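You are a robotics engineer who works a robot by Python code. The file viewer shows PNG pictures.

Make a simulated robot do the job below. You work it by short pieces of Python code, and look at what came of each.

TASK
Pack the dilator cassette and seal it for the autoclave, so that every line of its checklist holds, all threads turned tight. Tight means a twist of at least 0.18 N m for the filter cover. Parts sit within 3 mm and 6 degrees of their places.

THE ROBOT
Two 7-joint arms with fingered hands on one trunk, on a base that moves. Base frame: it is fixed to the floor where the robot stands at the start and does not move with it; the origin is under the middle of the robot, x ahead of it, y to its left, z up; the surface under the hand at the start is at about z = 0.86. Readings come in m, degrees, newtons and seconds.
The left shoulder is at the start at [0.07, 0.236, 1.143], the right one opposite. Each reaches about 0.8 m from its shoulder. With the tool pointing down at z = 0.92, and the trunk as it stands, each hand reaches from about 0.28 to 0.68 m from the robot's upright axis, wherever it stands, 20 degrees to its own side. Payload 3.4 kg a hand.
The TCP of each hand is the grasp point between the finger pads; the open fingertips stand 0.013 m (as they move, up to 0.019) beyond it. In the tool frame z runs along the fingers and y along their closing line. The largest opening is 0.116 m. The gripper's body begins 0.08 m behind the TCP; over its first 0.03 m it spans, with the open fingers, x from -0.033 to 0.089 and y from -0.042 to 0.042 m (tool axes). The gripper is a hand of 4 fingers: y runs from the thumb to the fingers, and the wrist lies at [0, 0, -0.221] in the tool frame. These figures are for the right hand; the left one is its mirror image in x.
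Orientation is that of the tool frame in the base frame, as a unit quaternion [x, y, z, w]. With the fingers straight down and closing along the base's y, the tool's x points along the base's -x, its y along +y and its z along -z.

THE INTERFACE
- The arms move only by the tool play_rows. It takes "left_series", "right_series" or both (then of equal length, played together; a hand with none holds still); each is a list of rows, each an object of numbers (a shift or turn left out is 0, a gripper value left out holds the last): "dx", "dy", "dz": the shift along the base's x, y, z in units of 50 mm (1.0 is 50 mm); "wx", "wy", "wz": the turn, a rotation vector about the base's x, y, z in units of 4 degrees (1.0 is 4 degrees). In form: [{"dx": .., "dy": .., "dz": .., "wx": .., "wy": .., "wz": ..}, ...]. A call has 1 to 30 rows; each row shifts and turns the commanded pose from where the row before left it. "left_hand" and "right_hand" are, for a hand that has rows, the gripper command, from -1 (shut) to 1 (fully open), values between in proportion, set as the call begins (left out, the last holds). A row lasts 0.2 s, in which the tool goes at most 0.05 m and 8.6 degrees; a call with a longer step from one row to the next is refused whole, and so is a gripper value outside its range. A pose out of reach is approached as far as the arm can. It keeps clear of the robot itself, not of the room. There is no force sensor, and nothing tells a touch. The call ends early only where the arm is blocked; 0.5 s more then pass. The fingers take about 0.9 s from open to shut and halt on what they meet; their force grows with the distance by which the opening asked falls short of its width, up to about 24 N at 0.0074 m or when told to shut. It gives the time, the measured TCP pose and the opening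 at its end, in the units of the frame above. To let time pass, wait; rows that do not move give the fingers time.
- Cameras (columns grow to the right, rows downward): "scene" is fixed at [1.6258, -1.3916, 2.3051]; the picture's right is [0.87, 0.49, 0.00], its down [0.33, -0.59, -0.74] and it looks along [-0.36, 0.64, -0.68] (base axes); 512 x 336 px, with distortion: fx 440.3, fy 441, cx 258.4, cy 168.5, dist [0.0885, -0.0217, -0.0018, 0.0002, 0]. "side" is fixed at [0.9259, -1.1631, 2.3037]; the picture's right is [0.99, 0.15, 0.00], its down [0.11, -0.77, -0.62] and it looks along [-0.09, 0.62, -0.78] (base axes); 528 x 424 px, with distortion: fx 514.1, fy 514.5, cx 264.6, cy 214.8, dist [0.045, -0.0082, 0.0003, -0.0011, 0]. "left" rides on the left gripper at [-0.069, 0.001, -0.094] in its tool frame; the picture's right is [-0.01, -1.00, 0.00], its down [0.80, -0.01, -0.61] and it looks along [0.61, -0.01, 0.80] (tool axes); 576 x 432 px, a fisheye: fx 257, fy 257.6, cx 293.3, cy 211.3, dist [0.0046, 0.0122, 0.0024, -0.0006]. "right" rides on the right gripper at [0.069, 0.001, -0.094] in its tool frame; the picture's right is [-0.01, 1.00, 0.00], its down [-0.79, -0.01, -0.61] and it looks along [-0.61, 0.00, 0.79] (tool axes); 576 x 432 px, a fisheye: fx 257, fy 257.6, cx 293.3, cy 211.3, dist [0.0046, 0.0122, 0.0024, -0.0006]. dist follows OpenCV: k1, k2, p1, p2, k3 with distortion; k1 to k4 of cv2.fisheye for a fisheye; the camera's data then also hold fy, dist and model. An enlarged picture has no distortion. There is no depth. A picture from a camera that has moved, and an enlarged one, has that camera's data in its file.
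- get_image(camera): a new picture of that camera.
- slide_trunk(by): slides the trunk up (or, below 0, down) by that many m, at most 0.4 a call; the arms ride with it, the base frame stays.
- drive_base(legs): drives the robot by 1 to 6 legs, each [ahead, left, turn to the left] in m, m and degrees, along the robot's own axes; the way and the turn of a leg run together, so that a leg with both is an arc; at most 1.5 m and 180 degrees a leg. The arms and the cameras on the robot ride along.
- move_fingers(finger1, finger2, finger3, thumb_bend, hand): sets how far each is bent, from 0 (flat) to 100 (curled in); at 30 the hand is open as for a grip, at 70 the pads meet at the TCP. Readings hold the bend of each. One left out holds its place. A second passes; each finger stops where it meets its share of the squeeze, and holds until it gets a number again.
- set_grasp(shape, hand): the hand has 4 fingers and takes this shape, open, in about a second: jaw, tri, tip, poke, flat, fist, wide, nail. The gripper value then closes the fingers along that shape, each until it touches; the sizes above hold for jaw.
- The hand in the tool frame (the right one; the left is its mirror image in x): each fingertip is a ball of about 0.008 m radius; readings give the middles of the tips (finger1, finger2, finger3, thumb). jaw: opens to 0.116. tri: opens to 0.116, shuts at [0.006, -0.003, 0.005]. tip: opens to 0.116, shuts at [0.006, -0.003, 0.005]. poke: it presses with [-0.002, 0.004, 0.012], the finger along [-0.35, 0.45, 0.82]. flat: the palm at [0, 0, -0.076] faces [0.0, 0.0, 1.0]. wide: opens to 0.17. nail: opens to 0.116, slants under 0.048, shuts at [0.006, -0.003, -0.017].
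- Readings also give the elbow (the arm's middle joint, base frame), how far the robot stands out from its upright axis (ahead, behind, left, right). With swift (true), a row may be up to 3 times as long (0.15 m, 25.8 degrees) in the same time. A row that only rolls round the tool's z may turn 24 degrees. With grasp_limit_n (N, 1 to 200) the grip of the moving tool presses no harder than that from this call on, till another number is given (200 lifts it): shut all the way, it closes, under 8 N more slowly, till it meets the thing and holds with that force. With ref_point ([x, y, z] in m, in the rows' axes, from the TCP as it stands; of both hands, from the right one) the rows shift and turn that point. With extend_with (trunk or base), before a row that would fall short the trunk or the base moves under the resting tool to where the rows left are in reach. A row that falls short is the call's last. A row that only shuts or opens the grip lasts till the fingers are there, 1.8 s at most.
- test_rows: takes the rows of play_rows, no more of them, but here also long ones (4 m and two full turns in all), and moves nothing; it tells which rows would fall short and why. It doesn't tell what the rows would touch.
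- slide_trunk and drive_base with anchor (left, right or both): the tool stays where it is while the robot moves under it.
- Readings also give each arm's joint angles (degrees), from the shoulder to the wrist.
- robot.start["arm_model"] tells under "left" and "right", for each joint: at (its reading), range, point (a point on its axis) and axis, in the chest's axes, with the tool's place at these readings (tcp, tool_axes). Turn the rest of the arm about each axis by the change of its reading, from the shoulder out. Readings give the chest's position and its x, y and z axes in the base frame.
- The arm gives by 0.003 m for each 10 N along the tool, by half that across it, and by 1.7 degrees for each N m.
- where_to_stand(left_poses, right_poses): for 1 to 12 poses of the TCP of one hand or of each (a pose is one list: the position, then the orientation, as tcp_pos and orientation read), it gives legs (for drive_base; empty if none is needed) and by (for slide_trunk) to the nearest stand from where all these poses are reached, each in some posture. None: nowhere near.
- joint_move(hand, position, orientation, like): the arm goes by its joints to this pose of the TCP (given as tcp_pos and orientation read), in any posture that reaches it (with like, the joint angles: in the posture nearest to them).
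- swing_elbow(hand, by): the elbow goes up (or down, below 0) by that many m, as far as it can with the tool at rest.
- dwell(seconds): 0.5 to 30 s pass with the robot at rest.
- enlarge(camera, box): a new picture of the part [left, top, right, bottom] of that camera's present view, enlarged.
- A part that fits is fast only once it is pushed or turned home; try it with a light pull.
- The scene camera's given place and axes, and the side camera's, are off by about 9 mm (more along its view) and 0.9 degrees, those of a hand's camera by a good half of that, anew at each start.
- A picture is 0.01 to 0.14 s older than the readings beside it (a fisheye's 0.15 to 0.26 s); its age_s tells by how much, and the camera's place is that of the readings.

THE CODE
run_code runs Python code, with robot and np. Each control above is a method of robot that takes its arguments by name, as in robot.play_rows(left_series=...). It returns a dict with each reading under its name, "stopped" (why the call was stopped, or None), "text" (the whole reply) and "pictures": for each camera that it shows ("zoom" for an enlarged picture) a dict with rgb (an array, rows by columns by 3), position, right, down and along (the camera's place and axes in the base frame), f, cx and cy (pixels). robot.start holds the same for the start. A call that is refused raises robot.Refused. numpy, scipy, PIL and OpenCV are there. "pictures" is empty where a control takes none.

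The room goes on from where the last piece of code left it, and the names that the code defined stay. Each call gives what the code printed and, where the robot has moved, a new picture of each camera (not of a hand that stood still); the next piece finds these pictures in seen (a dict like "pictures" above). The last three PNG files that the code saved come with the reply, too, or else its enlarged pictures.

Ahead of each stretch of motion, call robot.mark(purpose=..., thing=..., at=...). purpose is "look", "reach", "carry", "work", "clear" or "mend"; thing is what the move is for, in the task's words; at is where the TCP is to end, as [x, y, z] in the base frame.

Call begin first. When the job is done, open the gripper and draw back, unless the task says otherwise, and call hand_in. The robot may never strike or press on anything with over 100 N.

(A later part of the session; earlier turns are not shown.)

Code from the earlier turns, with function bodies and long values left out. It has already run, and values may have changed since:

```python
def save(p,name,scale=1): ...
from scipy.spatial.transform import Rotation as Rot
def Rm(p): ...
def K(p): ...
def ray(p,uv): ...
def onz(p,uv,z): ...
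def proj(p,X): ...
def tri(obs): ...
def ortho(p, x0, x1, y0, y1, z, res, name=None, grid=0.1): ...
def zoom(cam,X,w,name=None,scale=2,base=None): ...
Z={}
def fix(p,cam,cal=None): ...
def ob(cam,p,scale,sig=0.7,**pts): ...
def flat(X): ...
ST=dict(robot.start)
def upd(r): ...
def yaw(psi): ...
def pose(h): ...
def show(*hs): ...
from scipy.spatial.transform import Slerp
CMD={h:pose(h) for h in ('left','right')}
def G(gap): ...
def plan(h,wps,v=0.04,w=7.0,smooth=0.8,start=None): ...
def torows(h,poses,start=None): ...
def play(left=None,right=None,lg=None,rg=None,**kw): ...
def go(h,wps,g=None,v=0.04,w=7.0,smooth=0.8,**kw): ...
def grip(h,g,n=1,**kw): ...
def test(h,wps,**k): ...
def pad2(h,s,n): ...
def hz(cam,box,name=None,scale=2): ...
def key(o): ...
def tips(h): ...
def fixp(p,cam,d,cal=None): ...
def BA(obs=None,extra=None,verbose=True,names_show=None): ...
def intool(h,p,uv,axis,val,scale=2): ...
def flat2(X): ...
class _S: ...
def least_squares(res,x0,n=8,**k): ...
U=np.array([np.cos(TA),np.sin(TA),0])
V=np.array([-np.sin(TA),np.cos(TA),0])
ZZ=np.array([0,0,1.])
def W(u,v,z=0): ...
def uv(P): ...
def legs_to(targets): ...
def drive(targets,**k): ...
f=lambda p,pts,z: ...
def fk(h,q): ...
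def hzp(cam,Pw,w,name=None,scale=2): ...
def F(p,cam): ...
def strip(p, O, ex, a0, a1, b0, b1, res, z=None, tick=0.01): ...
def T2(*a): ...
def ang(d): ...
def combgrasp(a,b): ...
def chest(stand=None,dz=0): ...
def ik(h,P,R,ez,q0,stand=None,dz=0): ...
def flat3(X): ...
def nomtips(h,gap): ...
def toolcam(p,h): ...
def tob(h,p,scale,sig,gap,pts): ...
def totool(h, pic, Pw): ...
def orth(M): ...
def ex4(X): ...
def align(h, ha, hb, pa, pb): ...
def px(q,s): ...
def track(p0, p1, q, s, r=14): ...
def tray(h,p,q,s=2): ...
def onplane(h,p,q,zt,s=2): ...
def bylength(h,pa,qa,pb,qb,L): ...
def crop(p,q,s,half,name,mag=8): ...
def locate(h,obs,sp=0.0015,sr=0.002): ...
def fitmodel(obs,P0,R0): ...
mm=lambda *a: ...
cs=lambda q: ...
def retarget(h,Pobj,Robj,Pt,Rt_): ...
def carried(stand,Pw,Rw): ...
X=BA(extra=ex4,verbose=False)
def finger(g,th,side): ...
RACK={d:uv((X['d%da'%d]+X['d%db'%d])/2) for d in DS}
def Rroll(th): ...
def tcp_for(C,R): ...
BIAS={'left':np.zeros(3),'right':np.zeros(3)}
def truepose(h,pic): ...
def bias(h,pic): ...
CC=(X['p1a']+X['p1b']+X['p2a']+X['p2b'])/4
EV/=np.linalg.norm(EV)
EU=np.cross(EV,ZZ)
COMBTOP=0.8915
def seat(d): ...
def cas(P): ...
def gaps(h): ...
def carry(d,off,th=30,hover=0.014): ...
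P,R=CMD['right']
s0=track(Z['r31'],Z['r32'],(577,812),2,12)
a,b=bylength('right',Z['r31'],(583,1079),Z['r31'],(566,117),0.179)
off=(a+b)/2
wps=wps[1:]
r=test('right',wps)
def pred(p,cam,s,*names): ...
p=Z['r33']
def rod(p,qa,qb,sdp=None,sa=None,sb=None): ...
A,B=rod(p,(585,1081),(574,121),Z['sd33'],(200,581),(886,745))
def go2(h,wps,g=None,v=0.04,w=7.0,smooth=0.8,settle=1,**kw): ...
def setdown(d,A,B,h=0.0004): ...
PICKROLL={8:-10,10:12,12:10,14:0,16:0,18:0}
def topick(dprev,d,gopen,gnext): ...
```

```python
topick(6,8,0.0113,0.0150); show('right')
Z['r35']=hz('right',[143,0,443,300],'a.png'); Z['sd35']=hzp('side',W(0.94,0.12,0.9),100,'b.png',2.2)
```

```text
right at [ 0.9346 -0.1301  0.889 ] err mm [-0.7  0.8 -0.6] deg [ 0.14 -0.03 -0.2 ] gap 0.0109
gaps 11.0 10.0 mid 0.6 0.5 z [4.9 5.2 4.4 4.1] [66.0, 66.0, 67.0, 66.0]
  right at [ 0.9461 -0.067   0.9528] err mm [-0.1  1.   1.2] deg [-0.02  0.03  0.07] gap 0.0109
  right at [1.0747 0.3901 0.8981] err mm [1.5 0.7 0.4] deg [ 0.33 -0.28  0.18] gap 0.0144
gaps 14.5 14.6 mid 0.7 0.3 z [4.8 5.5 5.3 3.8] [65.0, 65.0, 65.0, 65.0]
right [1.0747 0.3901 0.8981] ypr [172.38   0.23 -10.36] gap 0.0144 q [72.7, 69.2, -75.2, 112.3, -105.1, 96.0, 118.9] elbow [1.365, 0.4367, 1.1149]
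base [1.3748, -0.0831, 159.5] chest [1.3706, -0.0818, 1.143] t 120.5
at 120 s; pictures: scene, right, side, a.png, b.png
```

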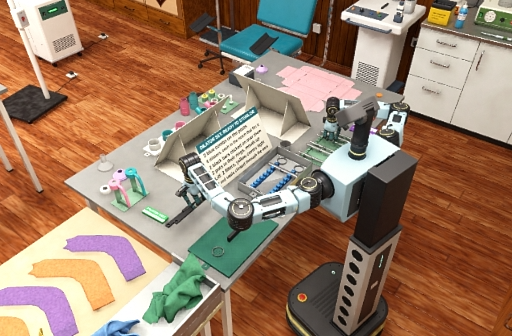

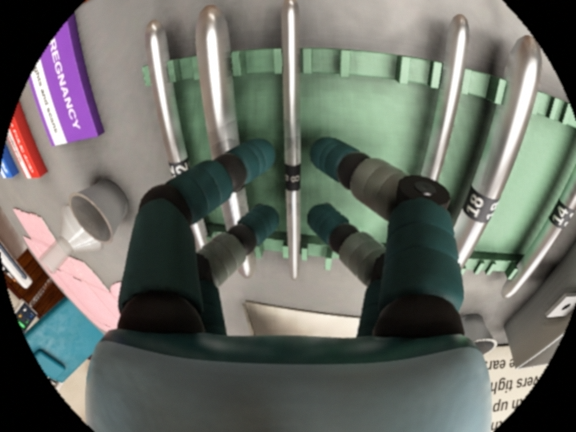

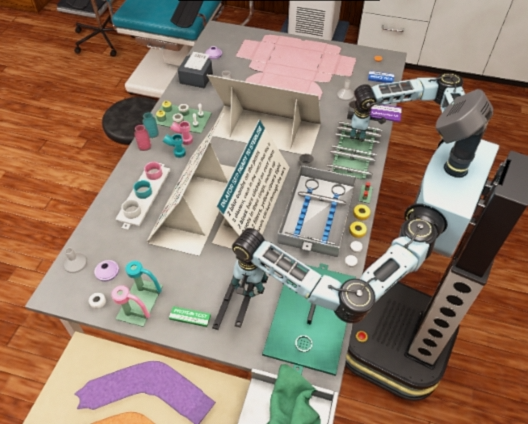

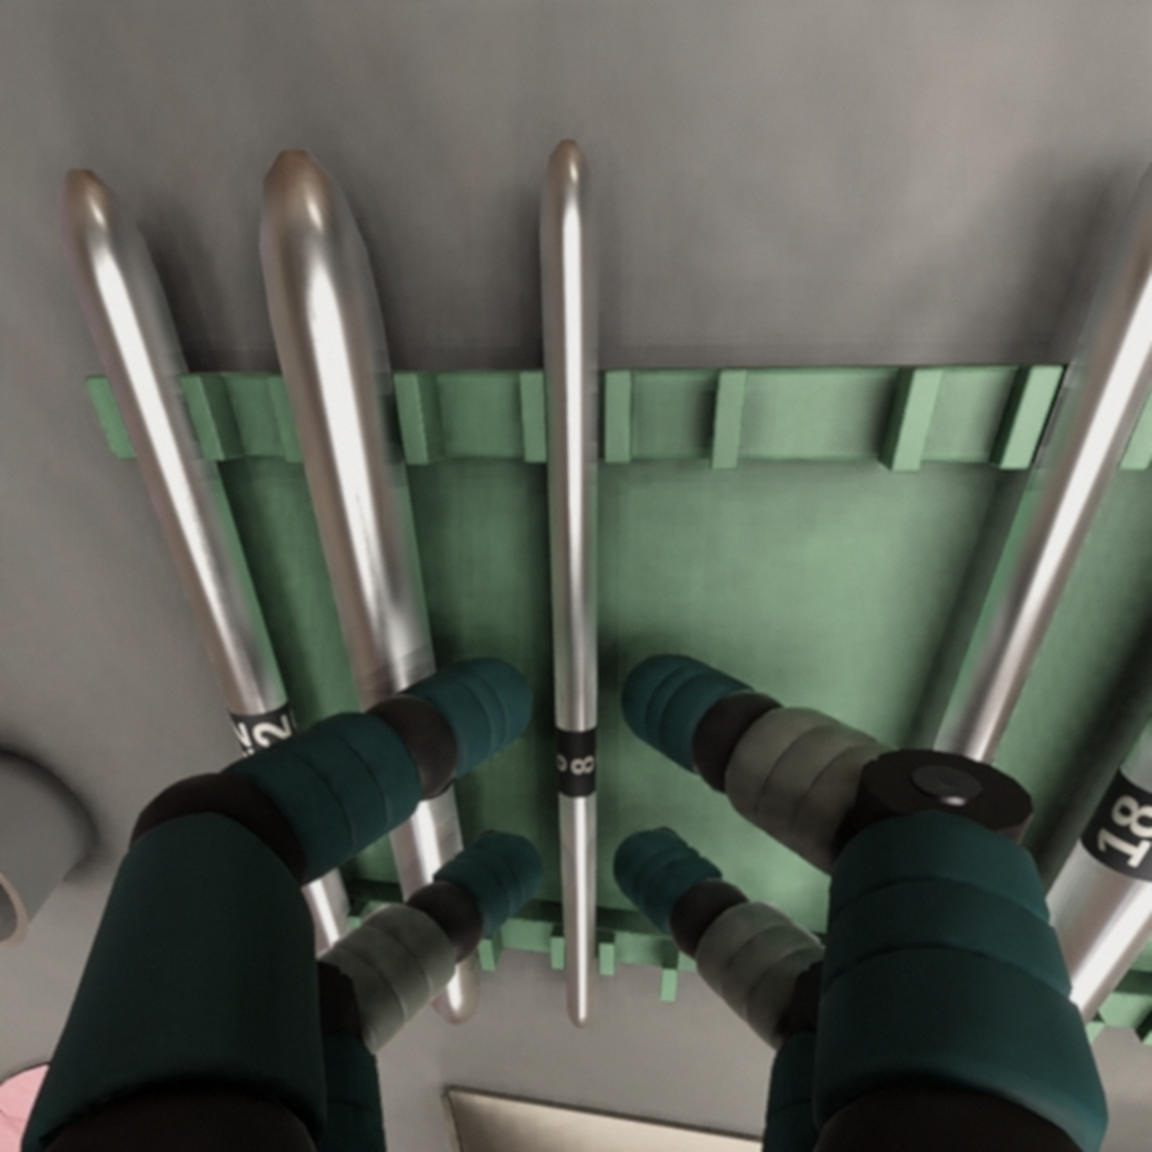

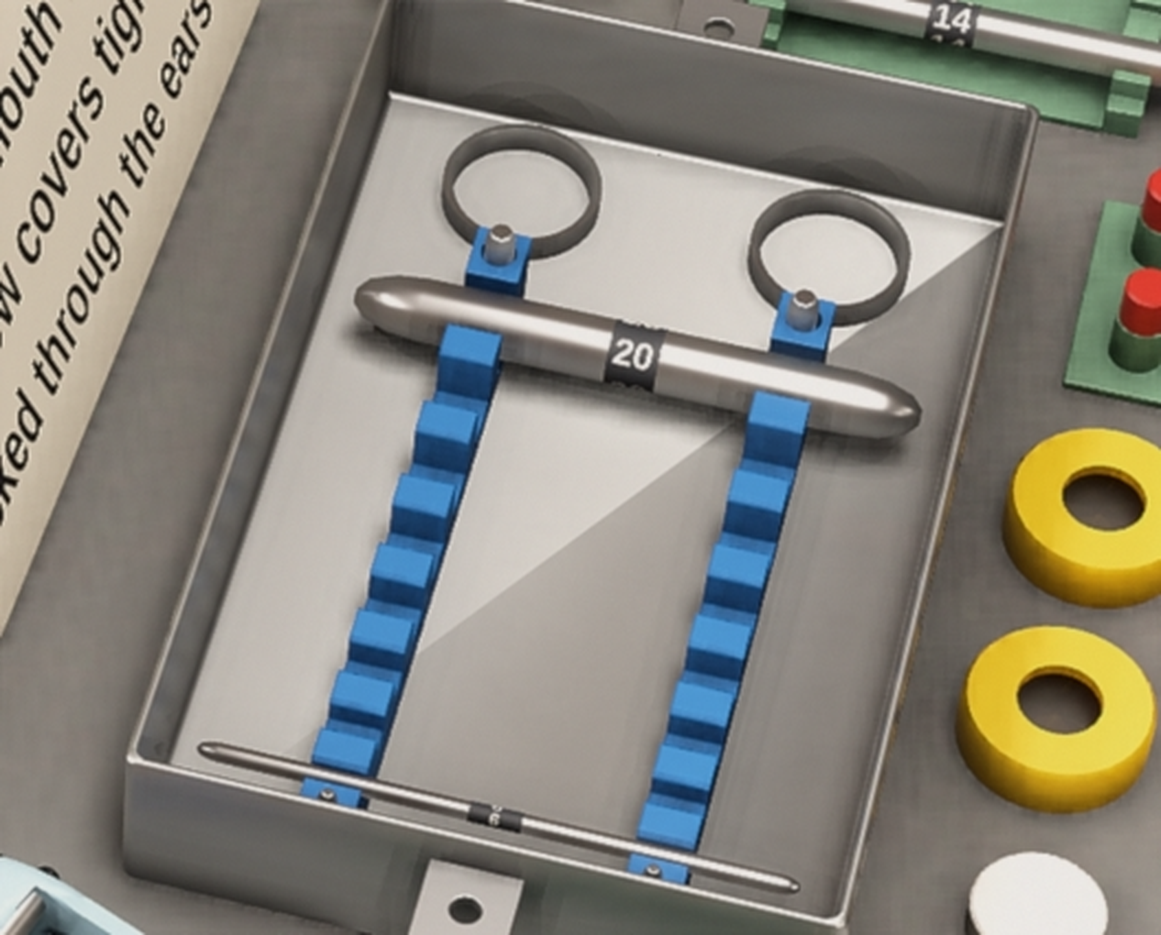

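```python
def descend(p,qa,qb,zt=0.0050):
    a,b=bylength('right',p,qa,p,qb,0.179); m=(a+b)/2; print('rod in tool',a,b)
    P,R=CMD['right']; T=P+R.apply([m[0],m[1]-0.0002,m[2]-zt])
    go2('right',[(T,None,0.009)],smooth=0.5)
descend(Z['r35'],(579,1026),(568,140))
Z['r36']=hz('right',[143,0,443,300],'a.png')
```

```text
rod in tool [-0.0913 -0.0007  0.0212] [ 0.0877 -0.      0.0212]
  right at [1.0738 0.3942 0.8822] err mm [2.  1.3 0.3] deg [ 0.21 -0.27  0.18] gap 0.0144
at 121 s; pictures: scene, right, side, a.png
```

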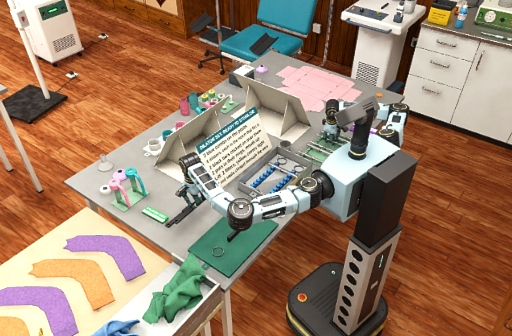

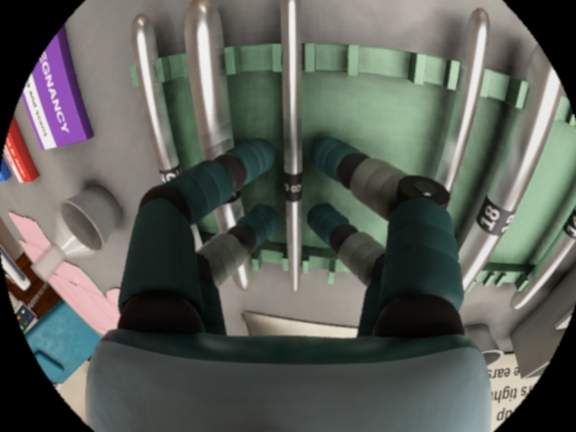

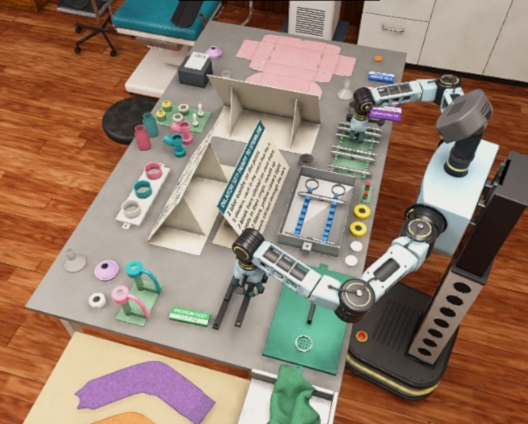

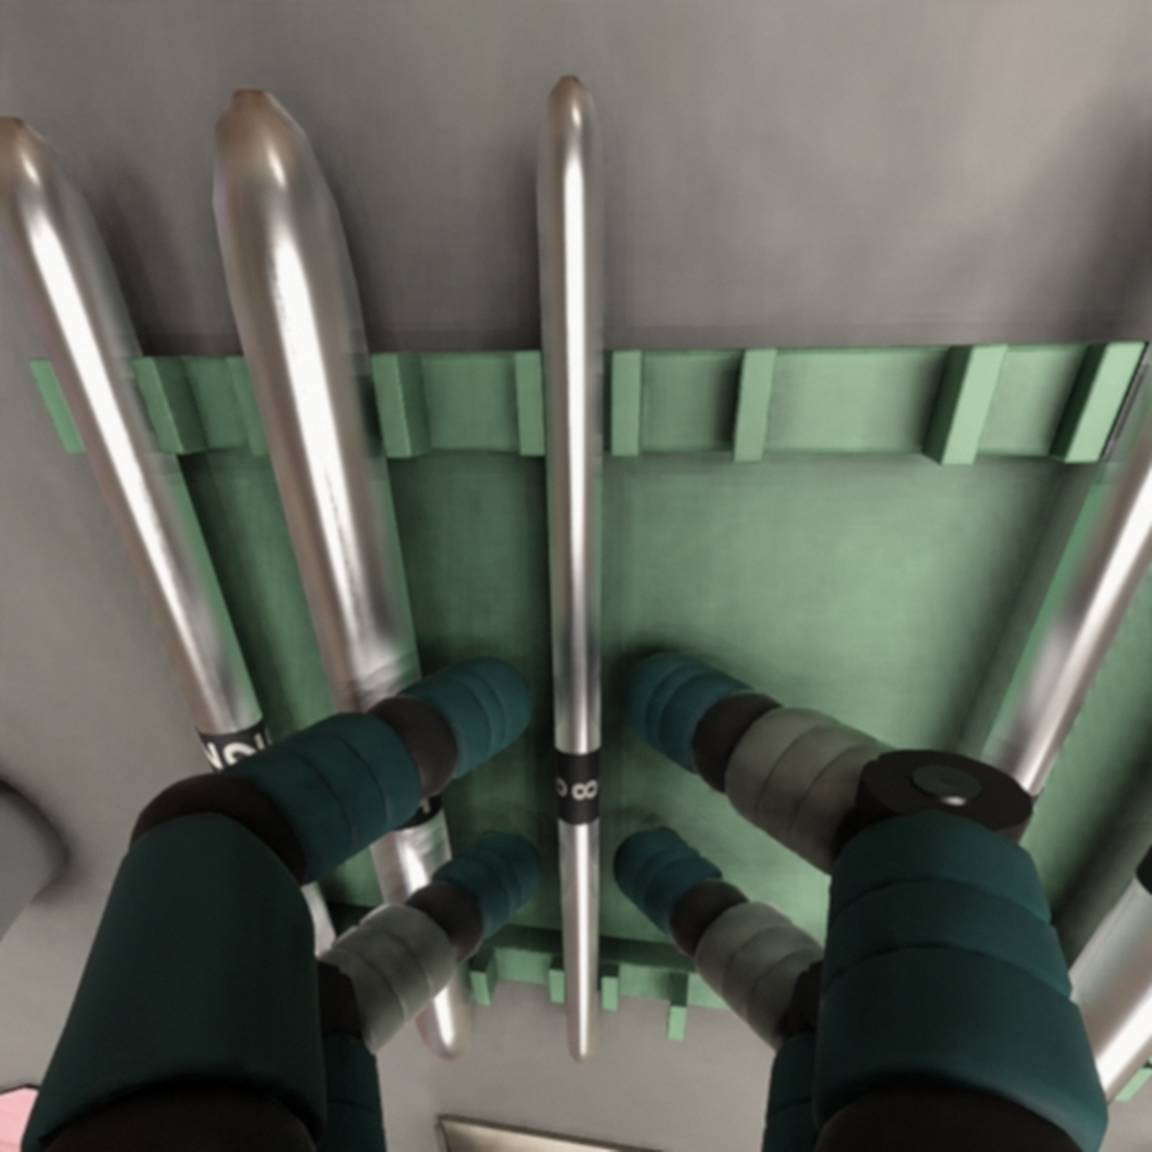

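```python
def pickcarry(d,p,qa,qb,lim,th=30,hover=0.014):
    a,b=bylength('right',p,qa,p,qb,0.179); m=(a+b)/2; print('rod in tool',(m*1000).round(1))
    P,R=CMD['right']
    if not(0.0035<m[2]<0.0072):
        go2('right',[(P+R.apply([0,0,m[2]-0.005]),None,0.003)],smooth=0.3,settle=0); m[2]=0.005
    grip('right',-1,grasp_limit_n=lim); gaps('right')
    t=np.array(ST['right_fingertips']); g=((t[0,1]-t[3,1])+(t[1,1]-t[2,1]))/2-0.016
    if not(d/1000-0.0065<g<d/1000+0.001): print('GRIP BAD'); return False
    m[1]=0.0004
    wps,T=carry(d,m,th,hover)
    r=test('right',wps)
    if 'every row' not in r['text']: return False
    go2('right',wps); gaps('right'); return True
BIAS['right']=V*0.0016+ZZ*0.002
ok=pickcarry(8,Z['r36'],(581,1061),(568,76),7)
Z['r37']=hz('right',[143,0,443,300],'a.png'); Z['sd37']=hzp('side',W(0.94,0.06,0.9),88,'b.png',2.2)
```

```text
rod in tool [0.6 0.1 7.6]
  right at [1.0733 0.3946 0.8791] err mm [ 1.4  1.2 -0.2] deg [ 0.21 -0.27  0.18] gap 0.015
  right at [1.0728 0.3946 0.878 ] err mm [ 0.9  1.2 -1.3] deg [ 0.21 -0.27  0.18] gap 0.005
gaps 2.5 3.2 mid 0.7 0.4 z [4.3 4.  5.  3.5] [69.0, 69.0, 69.0, 68.0]
every row is in reach
right fingertips at the last pose, as now bent (base frame): [[0.953, -0.122, 0.902], [0.915, -0.117, 0.902], [0.917, -0.101, 0.892], [0.955, -0.105, 0.893]]
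  right at [ 0.9358 -0.109   0.9005] err mm [ 1.7  0.4 -1.1] deg [ 0.37  0.01 -0.2 ] gap 0.0045
gaps 2.8 2.9 mid -0.4 0.5 z [4.  4.  4.9 4.3] [69.0, 69.0, 69.0, 68.0]
at 128 s; pictures: scene, right, side, a.png, b.png
```

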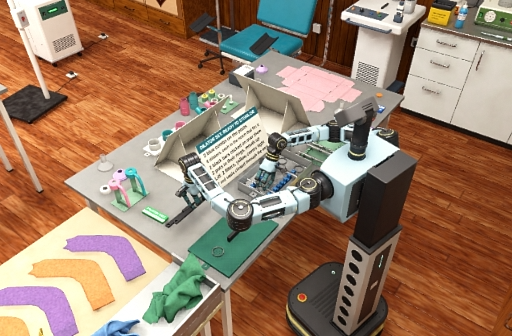

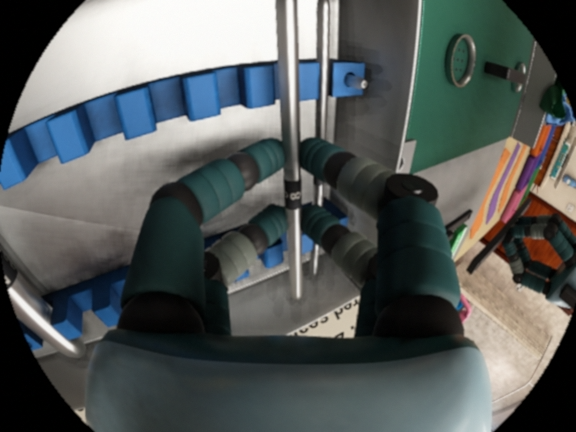

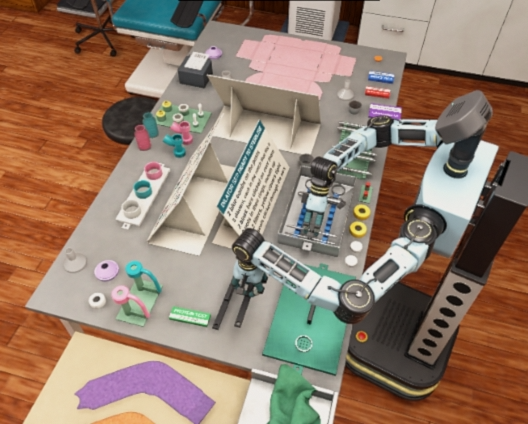

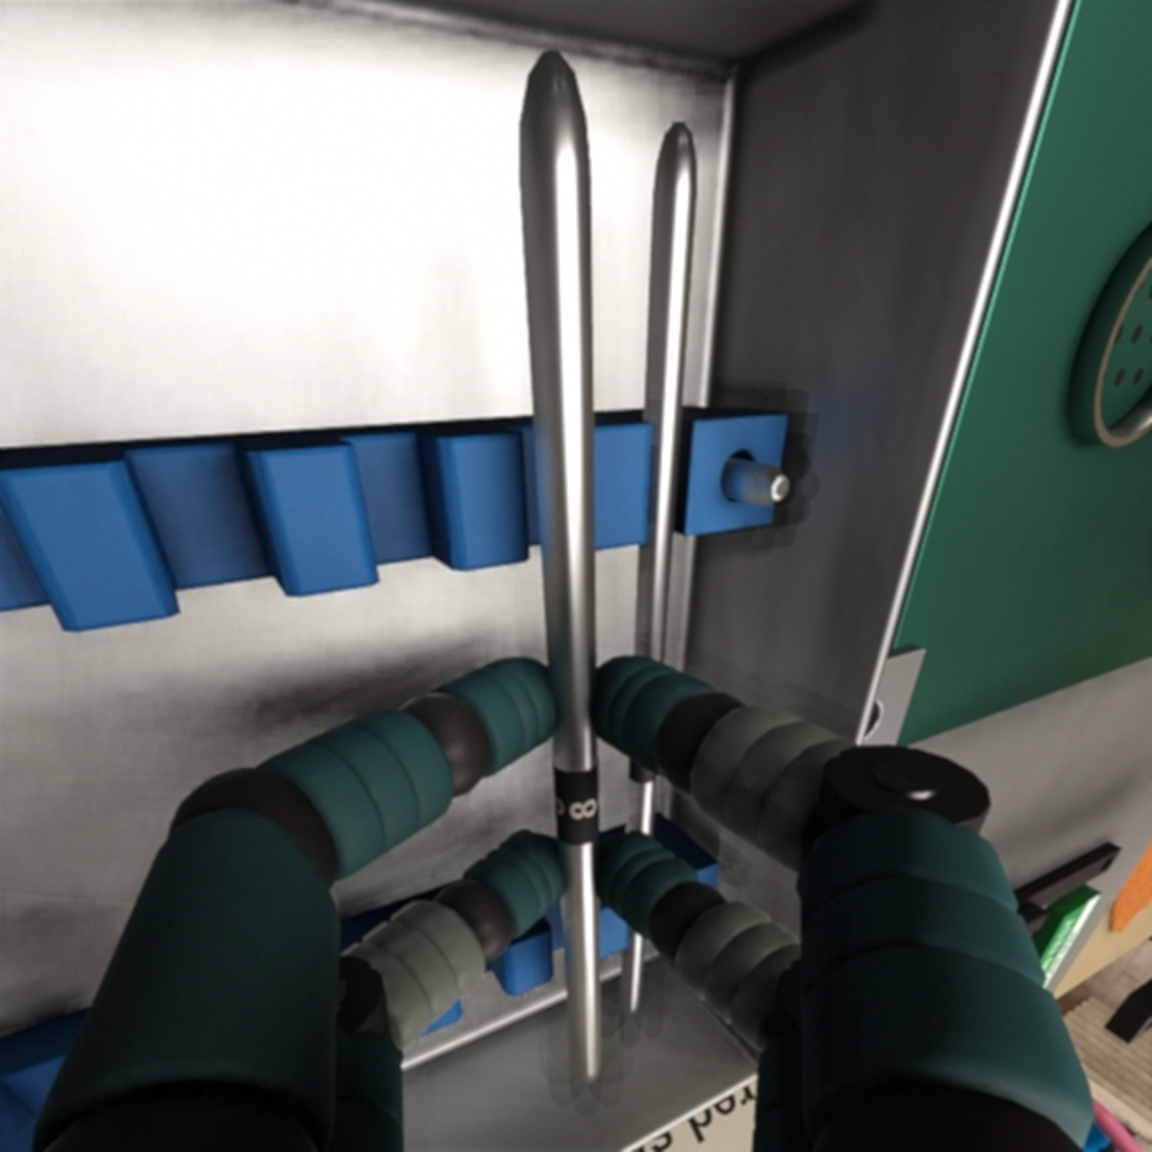

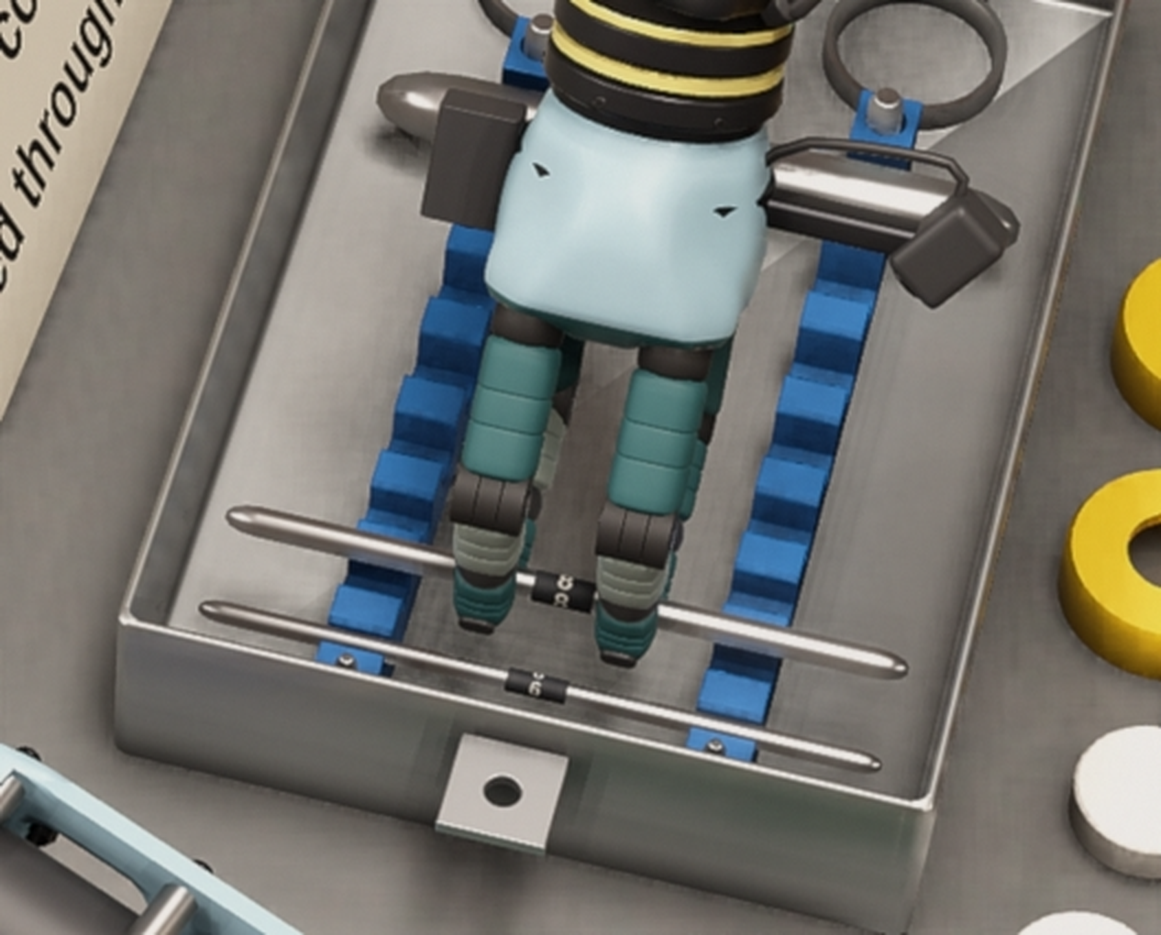

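```python
def cp(a,b,c=0): return CC+EU*a/1000+EV*b/1000+ZZ*(COMBTOP+c/1000)
p=Z['r37']
locate('right',[(p,(779,486),2,X['p2a']),(p,(1137,333),2,X['fB']),(p,(690,420),2,cp(56.4,-101.6)),(p,(684,534),2,cp(39.6,-101.6))]); bias('right',p)
A,B=rod(p,(589,1084),(552,51),Z['sd37'],(226,515),(908,668)); print(cas(seat(8)))
print('6:',cas(onz(F(Z['sd37'],'side'),px((199,608),2.2),seat(6)[2])),cas(onz(F(Z['sd37'],'side'),px((882,765),2.2),seat(6)[2])))
```

```text
located [-0.01  0.01  0.05] [-0.5 -0.3  3. ] res px [ 0.5 -1.  -0.  -0.3  0.4  0.5 -1.   0.7]
true-cmd (u,v,z) mm [-0.1  2.9  2.1] rot [ 0.3   0.17 -0.14]
hand only [-89.4 -74.7  13.1] [ 89.5 -72.3  10.9] tool [0.7 0.5 0.5]
with side [-89.  -75.5  12. ] [ 90.  -73.3   9.1] [ 0.3 -2.7  0.1 -0.  -0.1 -1.9 -0.6 -0.4  0.3  1.5]
[ -0.  -77.   -4.7]
6: [-90.1862 -96.3756  -3.7   ] [ 89.5397 -95.7991  -3.7   ]
at 128 s; pictures: none, as the robot has not moved
```

```python
def T3(p,q,sdp,s): 
    Xx,e=tri([(F(p,'right'),px(q,2)),(F(sdp,'side'),px(s,2.2))]); return cas(Xx).round(1),round(e[0]*1000,2)
print('6',T3(p,(631,1016),Z['sd37'],(199,608)),T3(p,(678,123),Z['sd37'],(882,765)))
print('8',T3(p,(589,1084),Z['sd37'],(226,515)),T3(p,(552,51),Z['sd37'],(908,668)))
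print('post',T3(p,(779,486),Z['sd37'],(715,745)))
Z['sd37b']=hzp('side',cp(48,-95),44,'a.png',2.2); Z['r37b']=hz('right',[290,40,390,120],'b.png')
```

```text
6 (array([-90.3, -97.5,  -1.1]), 0.7) (array([ 89.2, -97.2,  -1.9]), 0.43)
8 (array([-89.3, -75.7,  12.2]), 1.21) (array([ 90.2, -73.4,   8.9]), 0.17)
post (array([  48., -112.,   11.]), 0.24)
at 128 s; pictures: a.png, b.png
```

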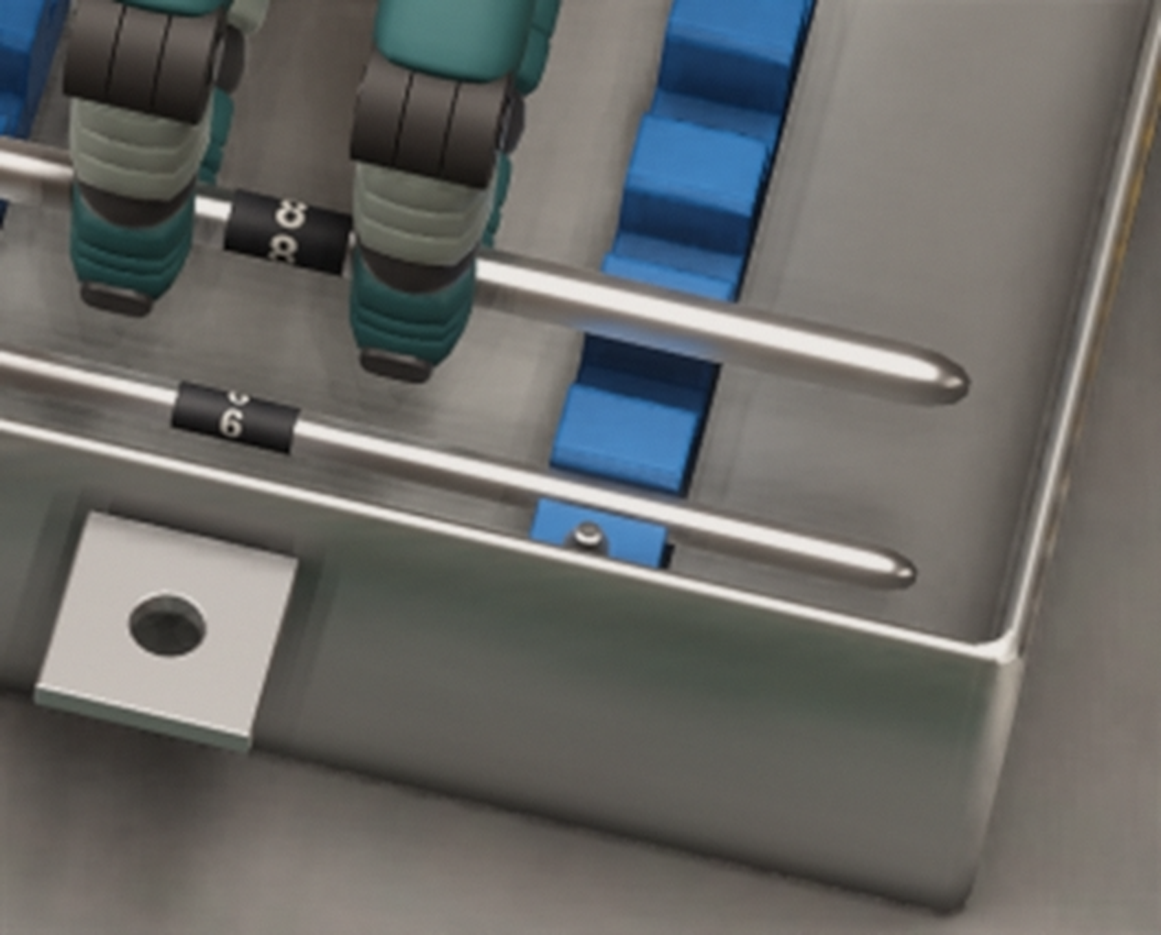

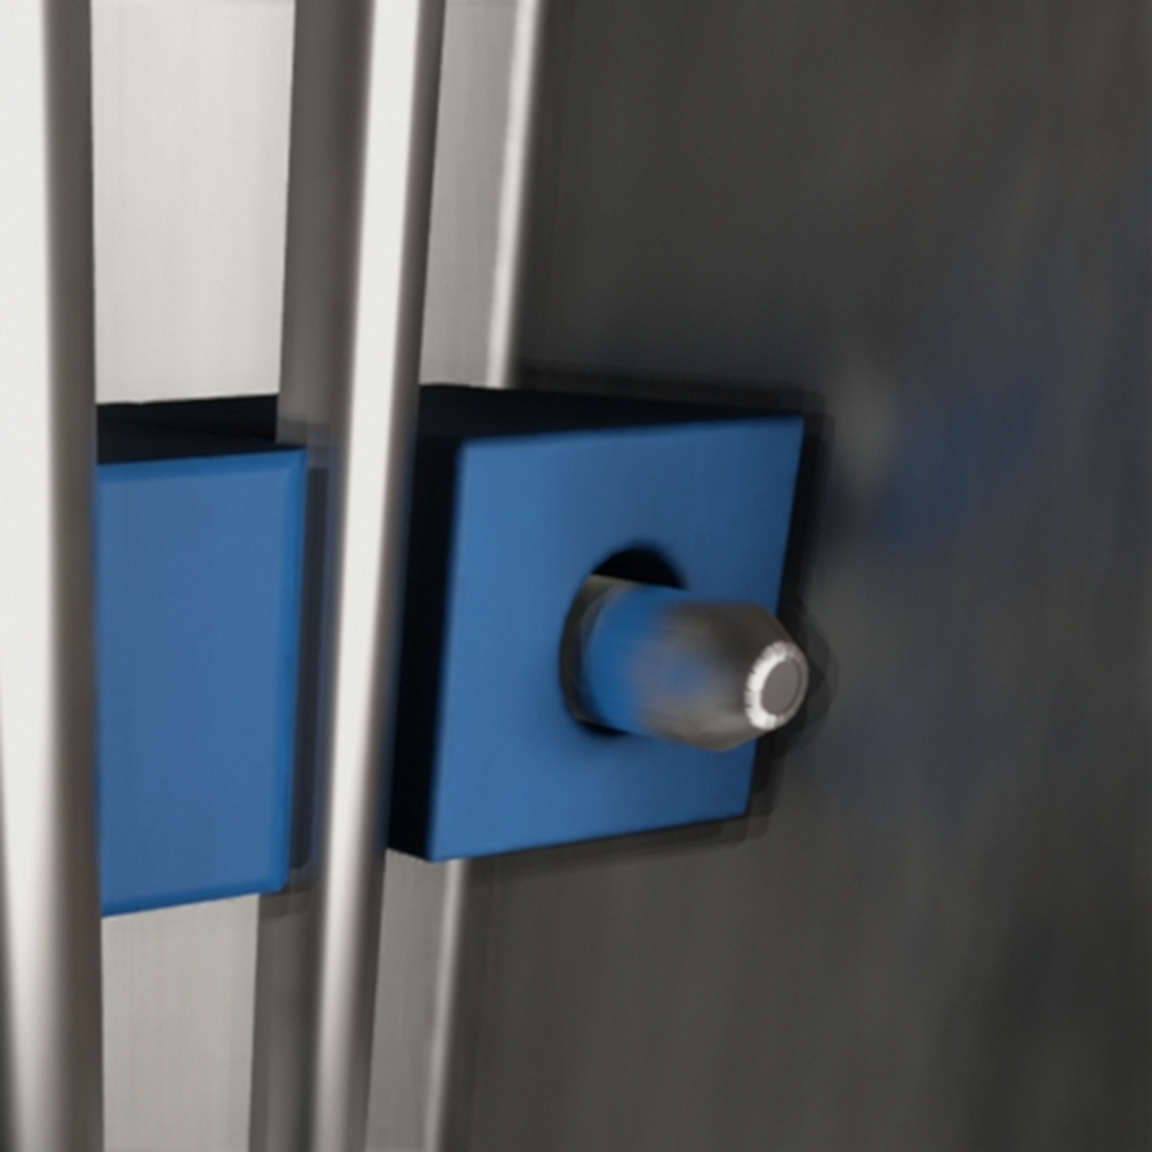

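```python
import inspect
print(cas(A),cas(B))
show()
```

```text
[-89.0409 -75.5302  12.0409] [ 90.0109 -73.2817   9.1248]
left [ 0.7726 -0.3999  0.9732] ypr [-97.7    0.06  -0.25] gap 0.0092 q [86.5, 79.4, -76.1, 83.9, -92.0, 99.9, 17.1] elbow [1.0607, -0.4972, 1.144]
right [ 0.9358 -0.109   0.9005] ypr [172.15  -0.06  29.64] gap 0.0045 q [71.5, 2.5, -78.3, 83.8, -97.3, 71.1, 153.9] elbow [1.1402, 0.2408, 1.0612]
base [1.3748, -0.0831, 159.6] chest [1.3693, -0.0833, 1.1434] t 127.7
at 128 s; pictures: none, as the robot has not moved
```

```python
robot.mark(purpose='carry',thing='dilator 8',at=[float(x) for x in seat(8)])
T=setdown(8,A,B,0.0035); gaps('right')
p=hz('right',[143,40,443,340],'a.png'); sdp=hzp('side',seat(8),88,'b.png',2.2)
```

```text
correction [ -0.5  -2.9 -11.8] -0.72
  right at [ 0.9343 -0.1115  0.8885] err mm [ 1.   0.7 -1.3] deg [ 0.25 -0.02 -0.06] gap 0.0045
gaps 2.8 3.2 mid -0.4 0.4 z [4.  4.  5.  4.3] [70.0, 69.0, 69.0, 68.0]
at 129 s; pictures: scene, right, side, a.png, b.png
```

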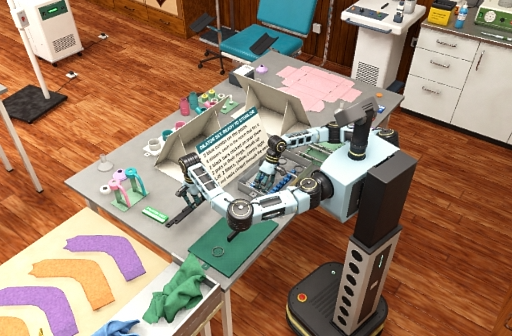

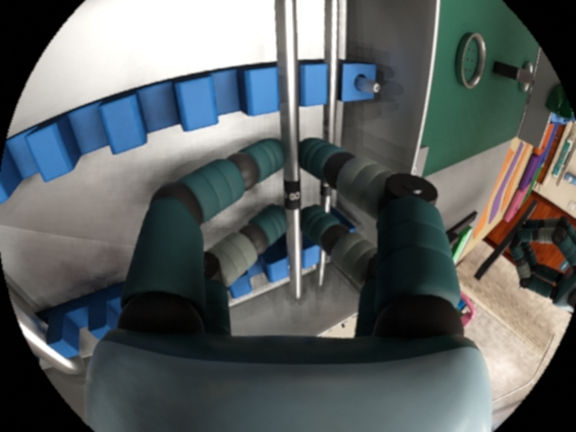

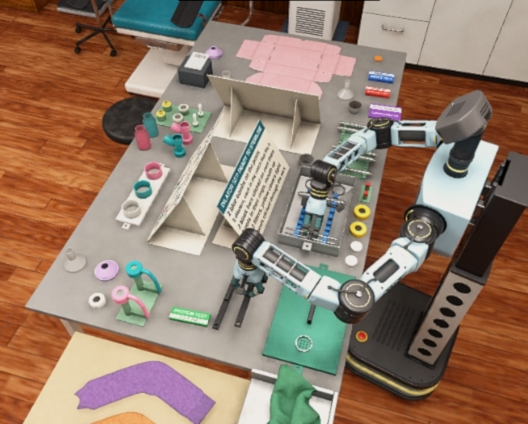

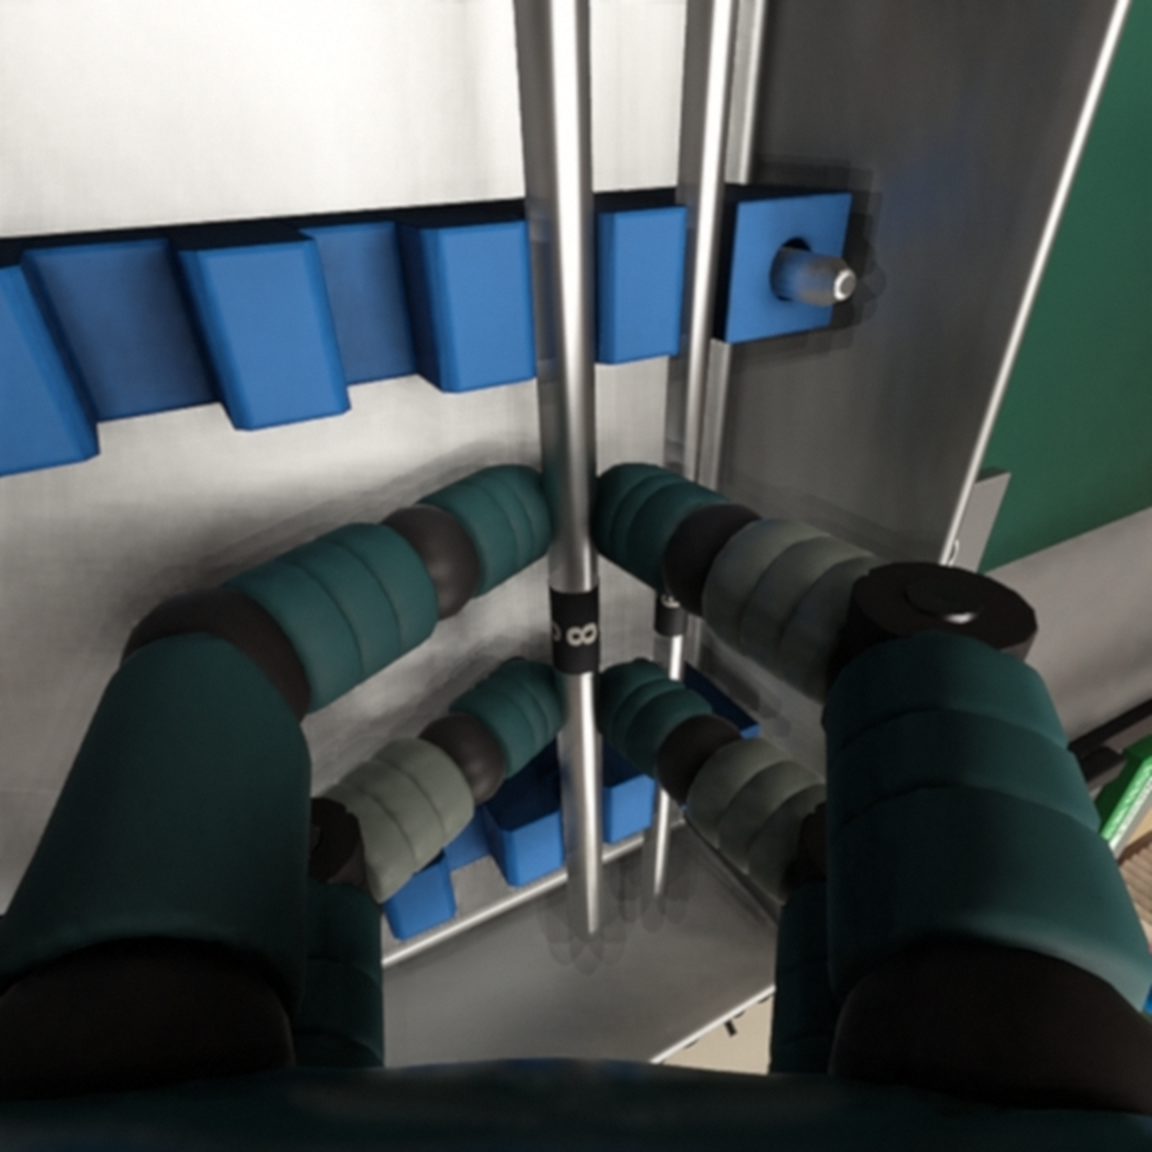

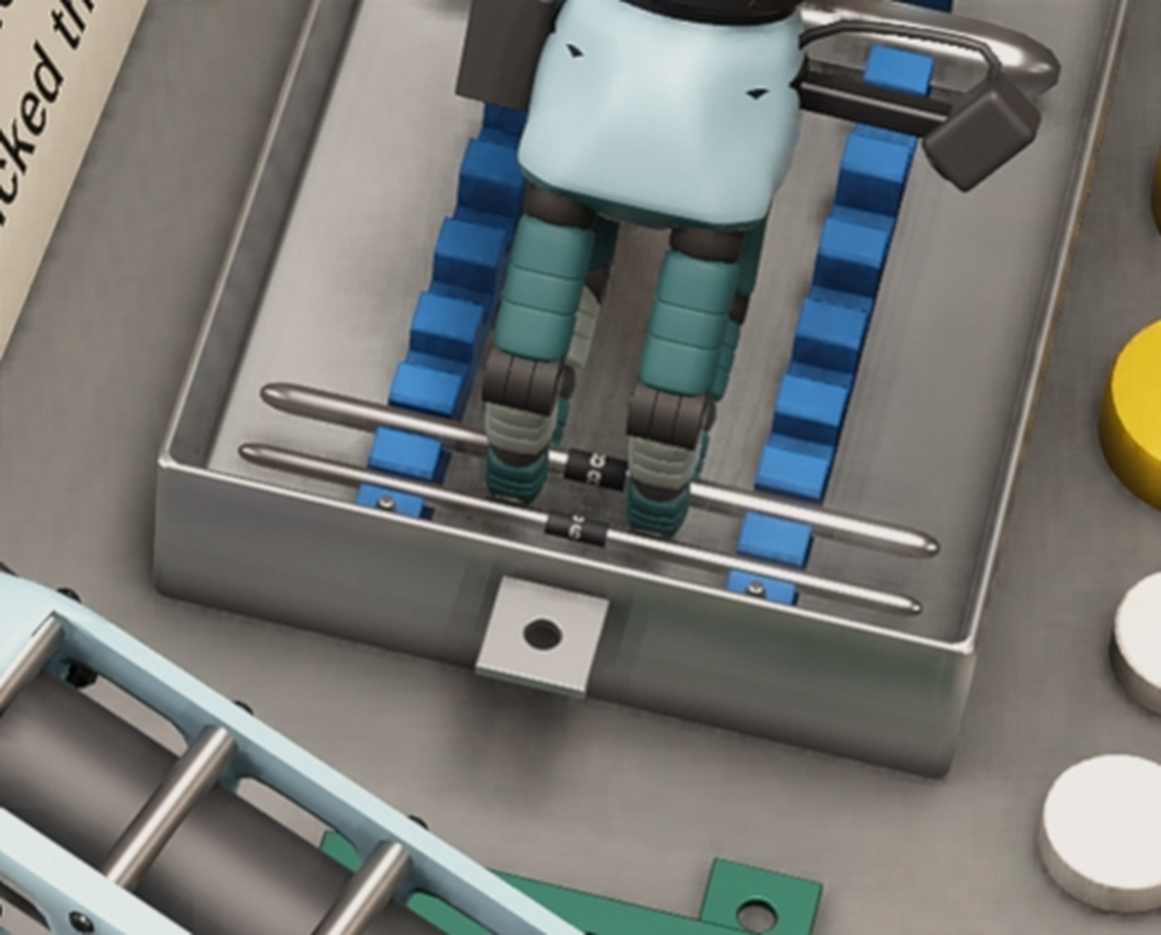

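```python
topick(8,10,0.013,0.016)
p=hz('right',[143,0,443,300],'a.png'); p2=hz('right',[143,40,443,340]); sdp=hzp('side',seat(8),88,'b.png',2.2)
```

```text
right at [ 0.9337 -0.1093  0.8885] err mm [ 0.4  2.9 -1.3] deg [ 0.36 -0.03 -0.06] gap 0.0117
gaps 10.2 9.6 mid -0.2 0.3 z [3.7 3.  4.4 4. ] [68.0, 67.0, 66.0, 66.0]
  right at [ 0.9459 -0.0469  0.9513] err mm [ 0.3  0.9 -0.8] deg [0.21 0.07 0.02] gap 0.0135
  right at [1.0655 0.3281 0.8961] err mm [ 1.   1.7 -2.4] deg [ 0.16  0.2  -0.07] gap 0.0165
gaps 17.3 15.8 mid -0.2 0.0 z [4.7 4.1 4.9 5.2] [65.0, 65.0, 64.0, 64.0]
at 136 s; pictures: scene, right, side, a.png, b.png
```

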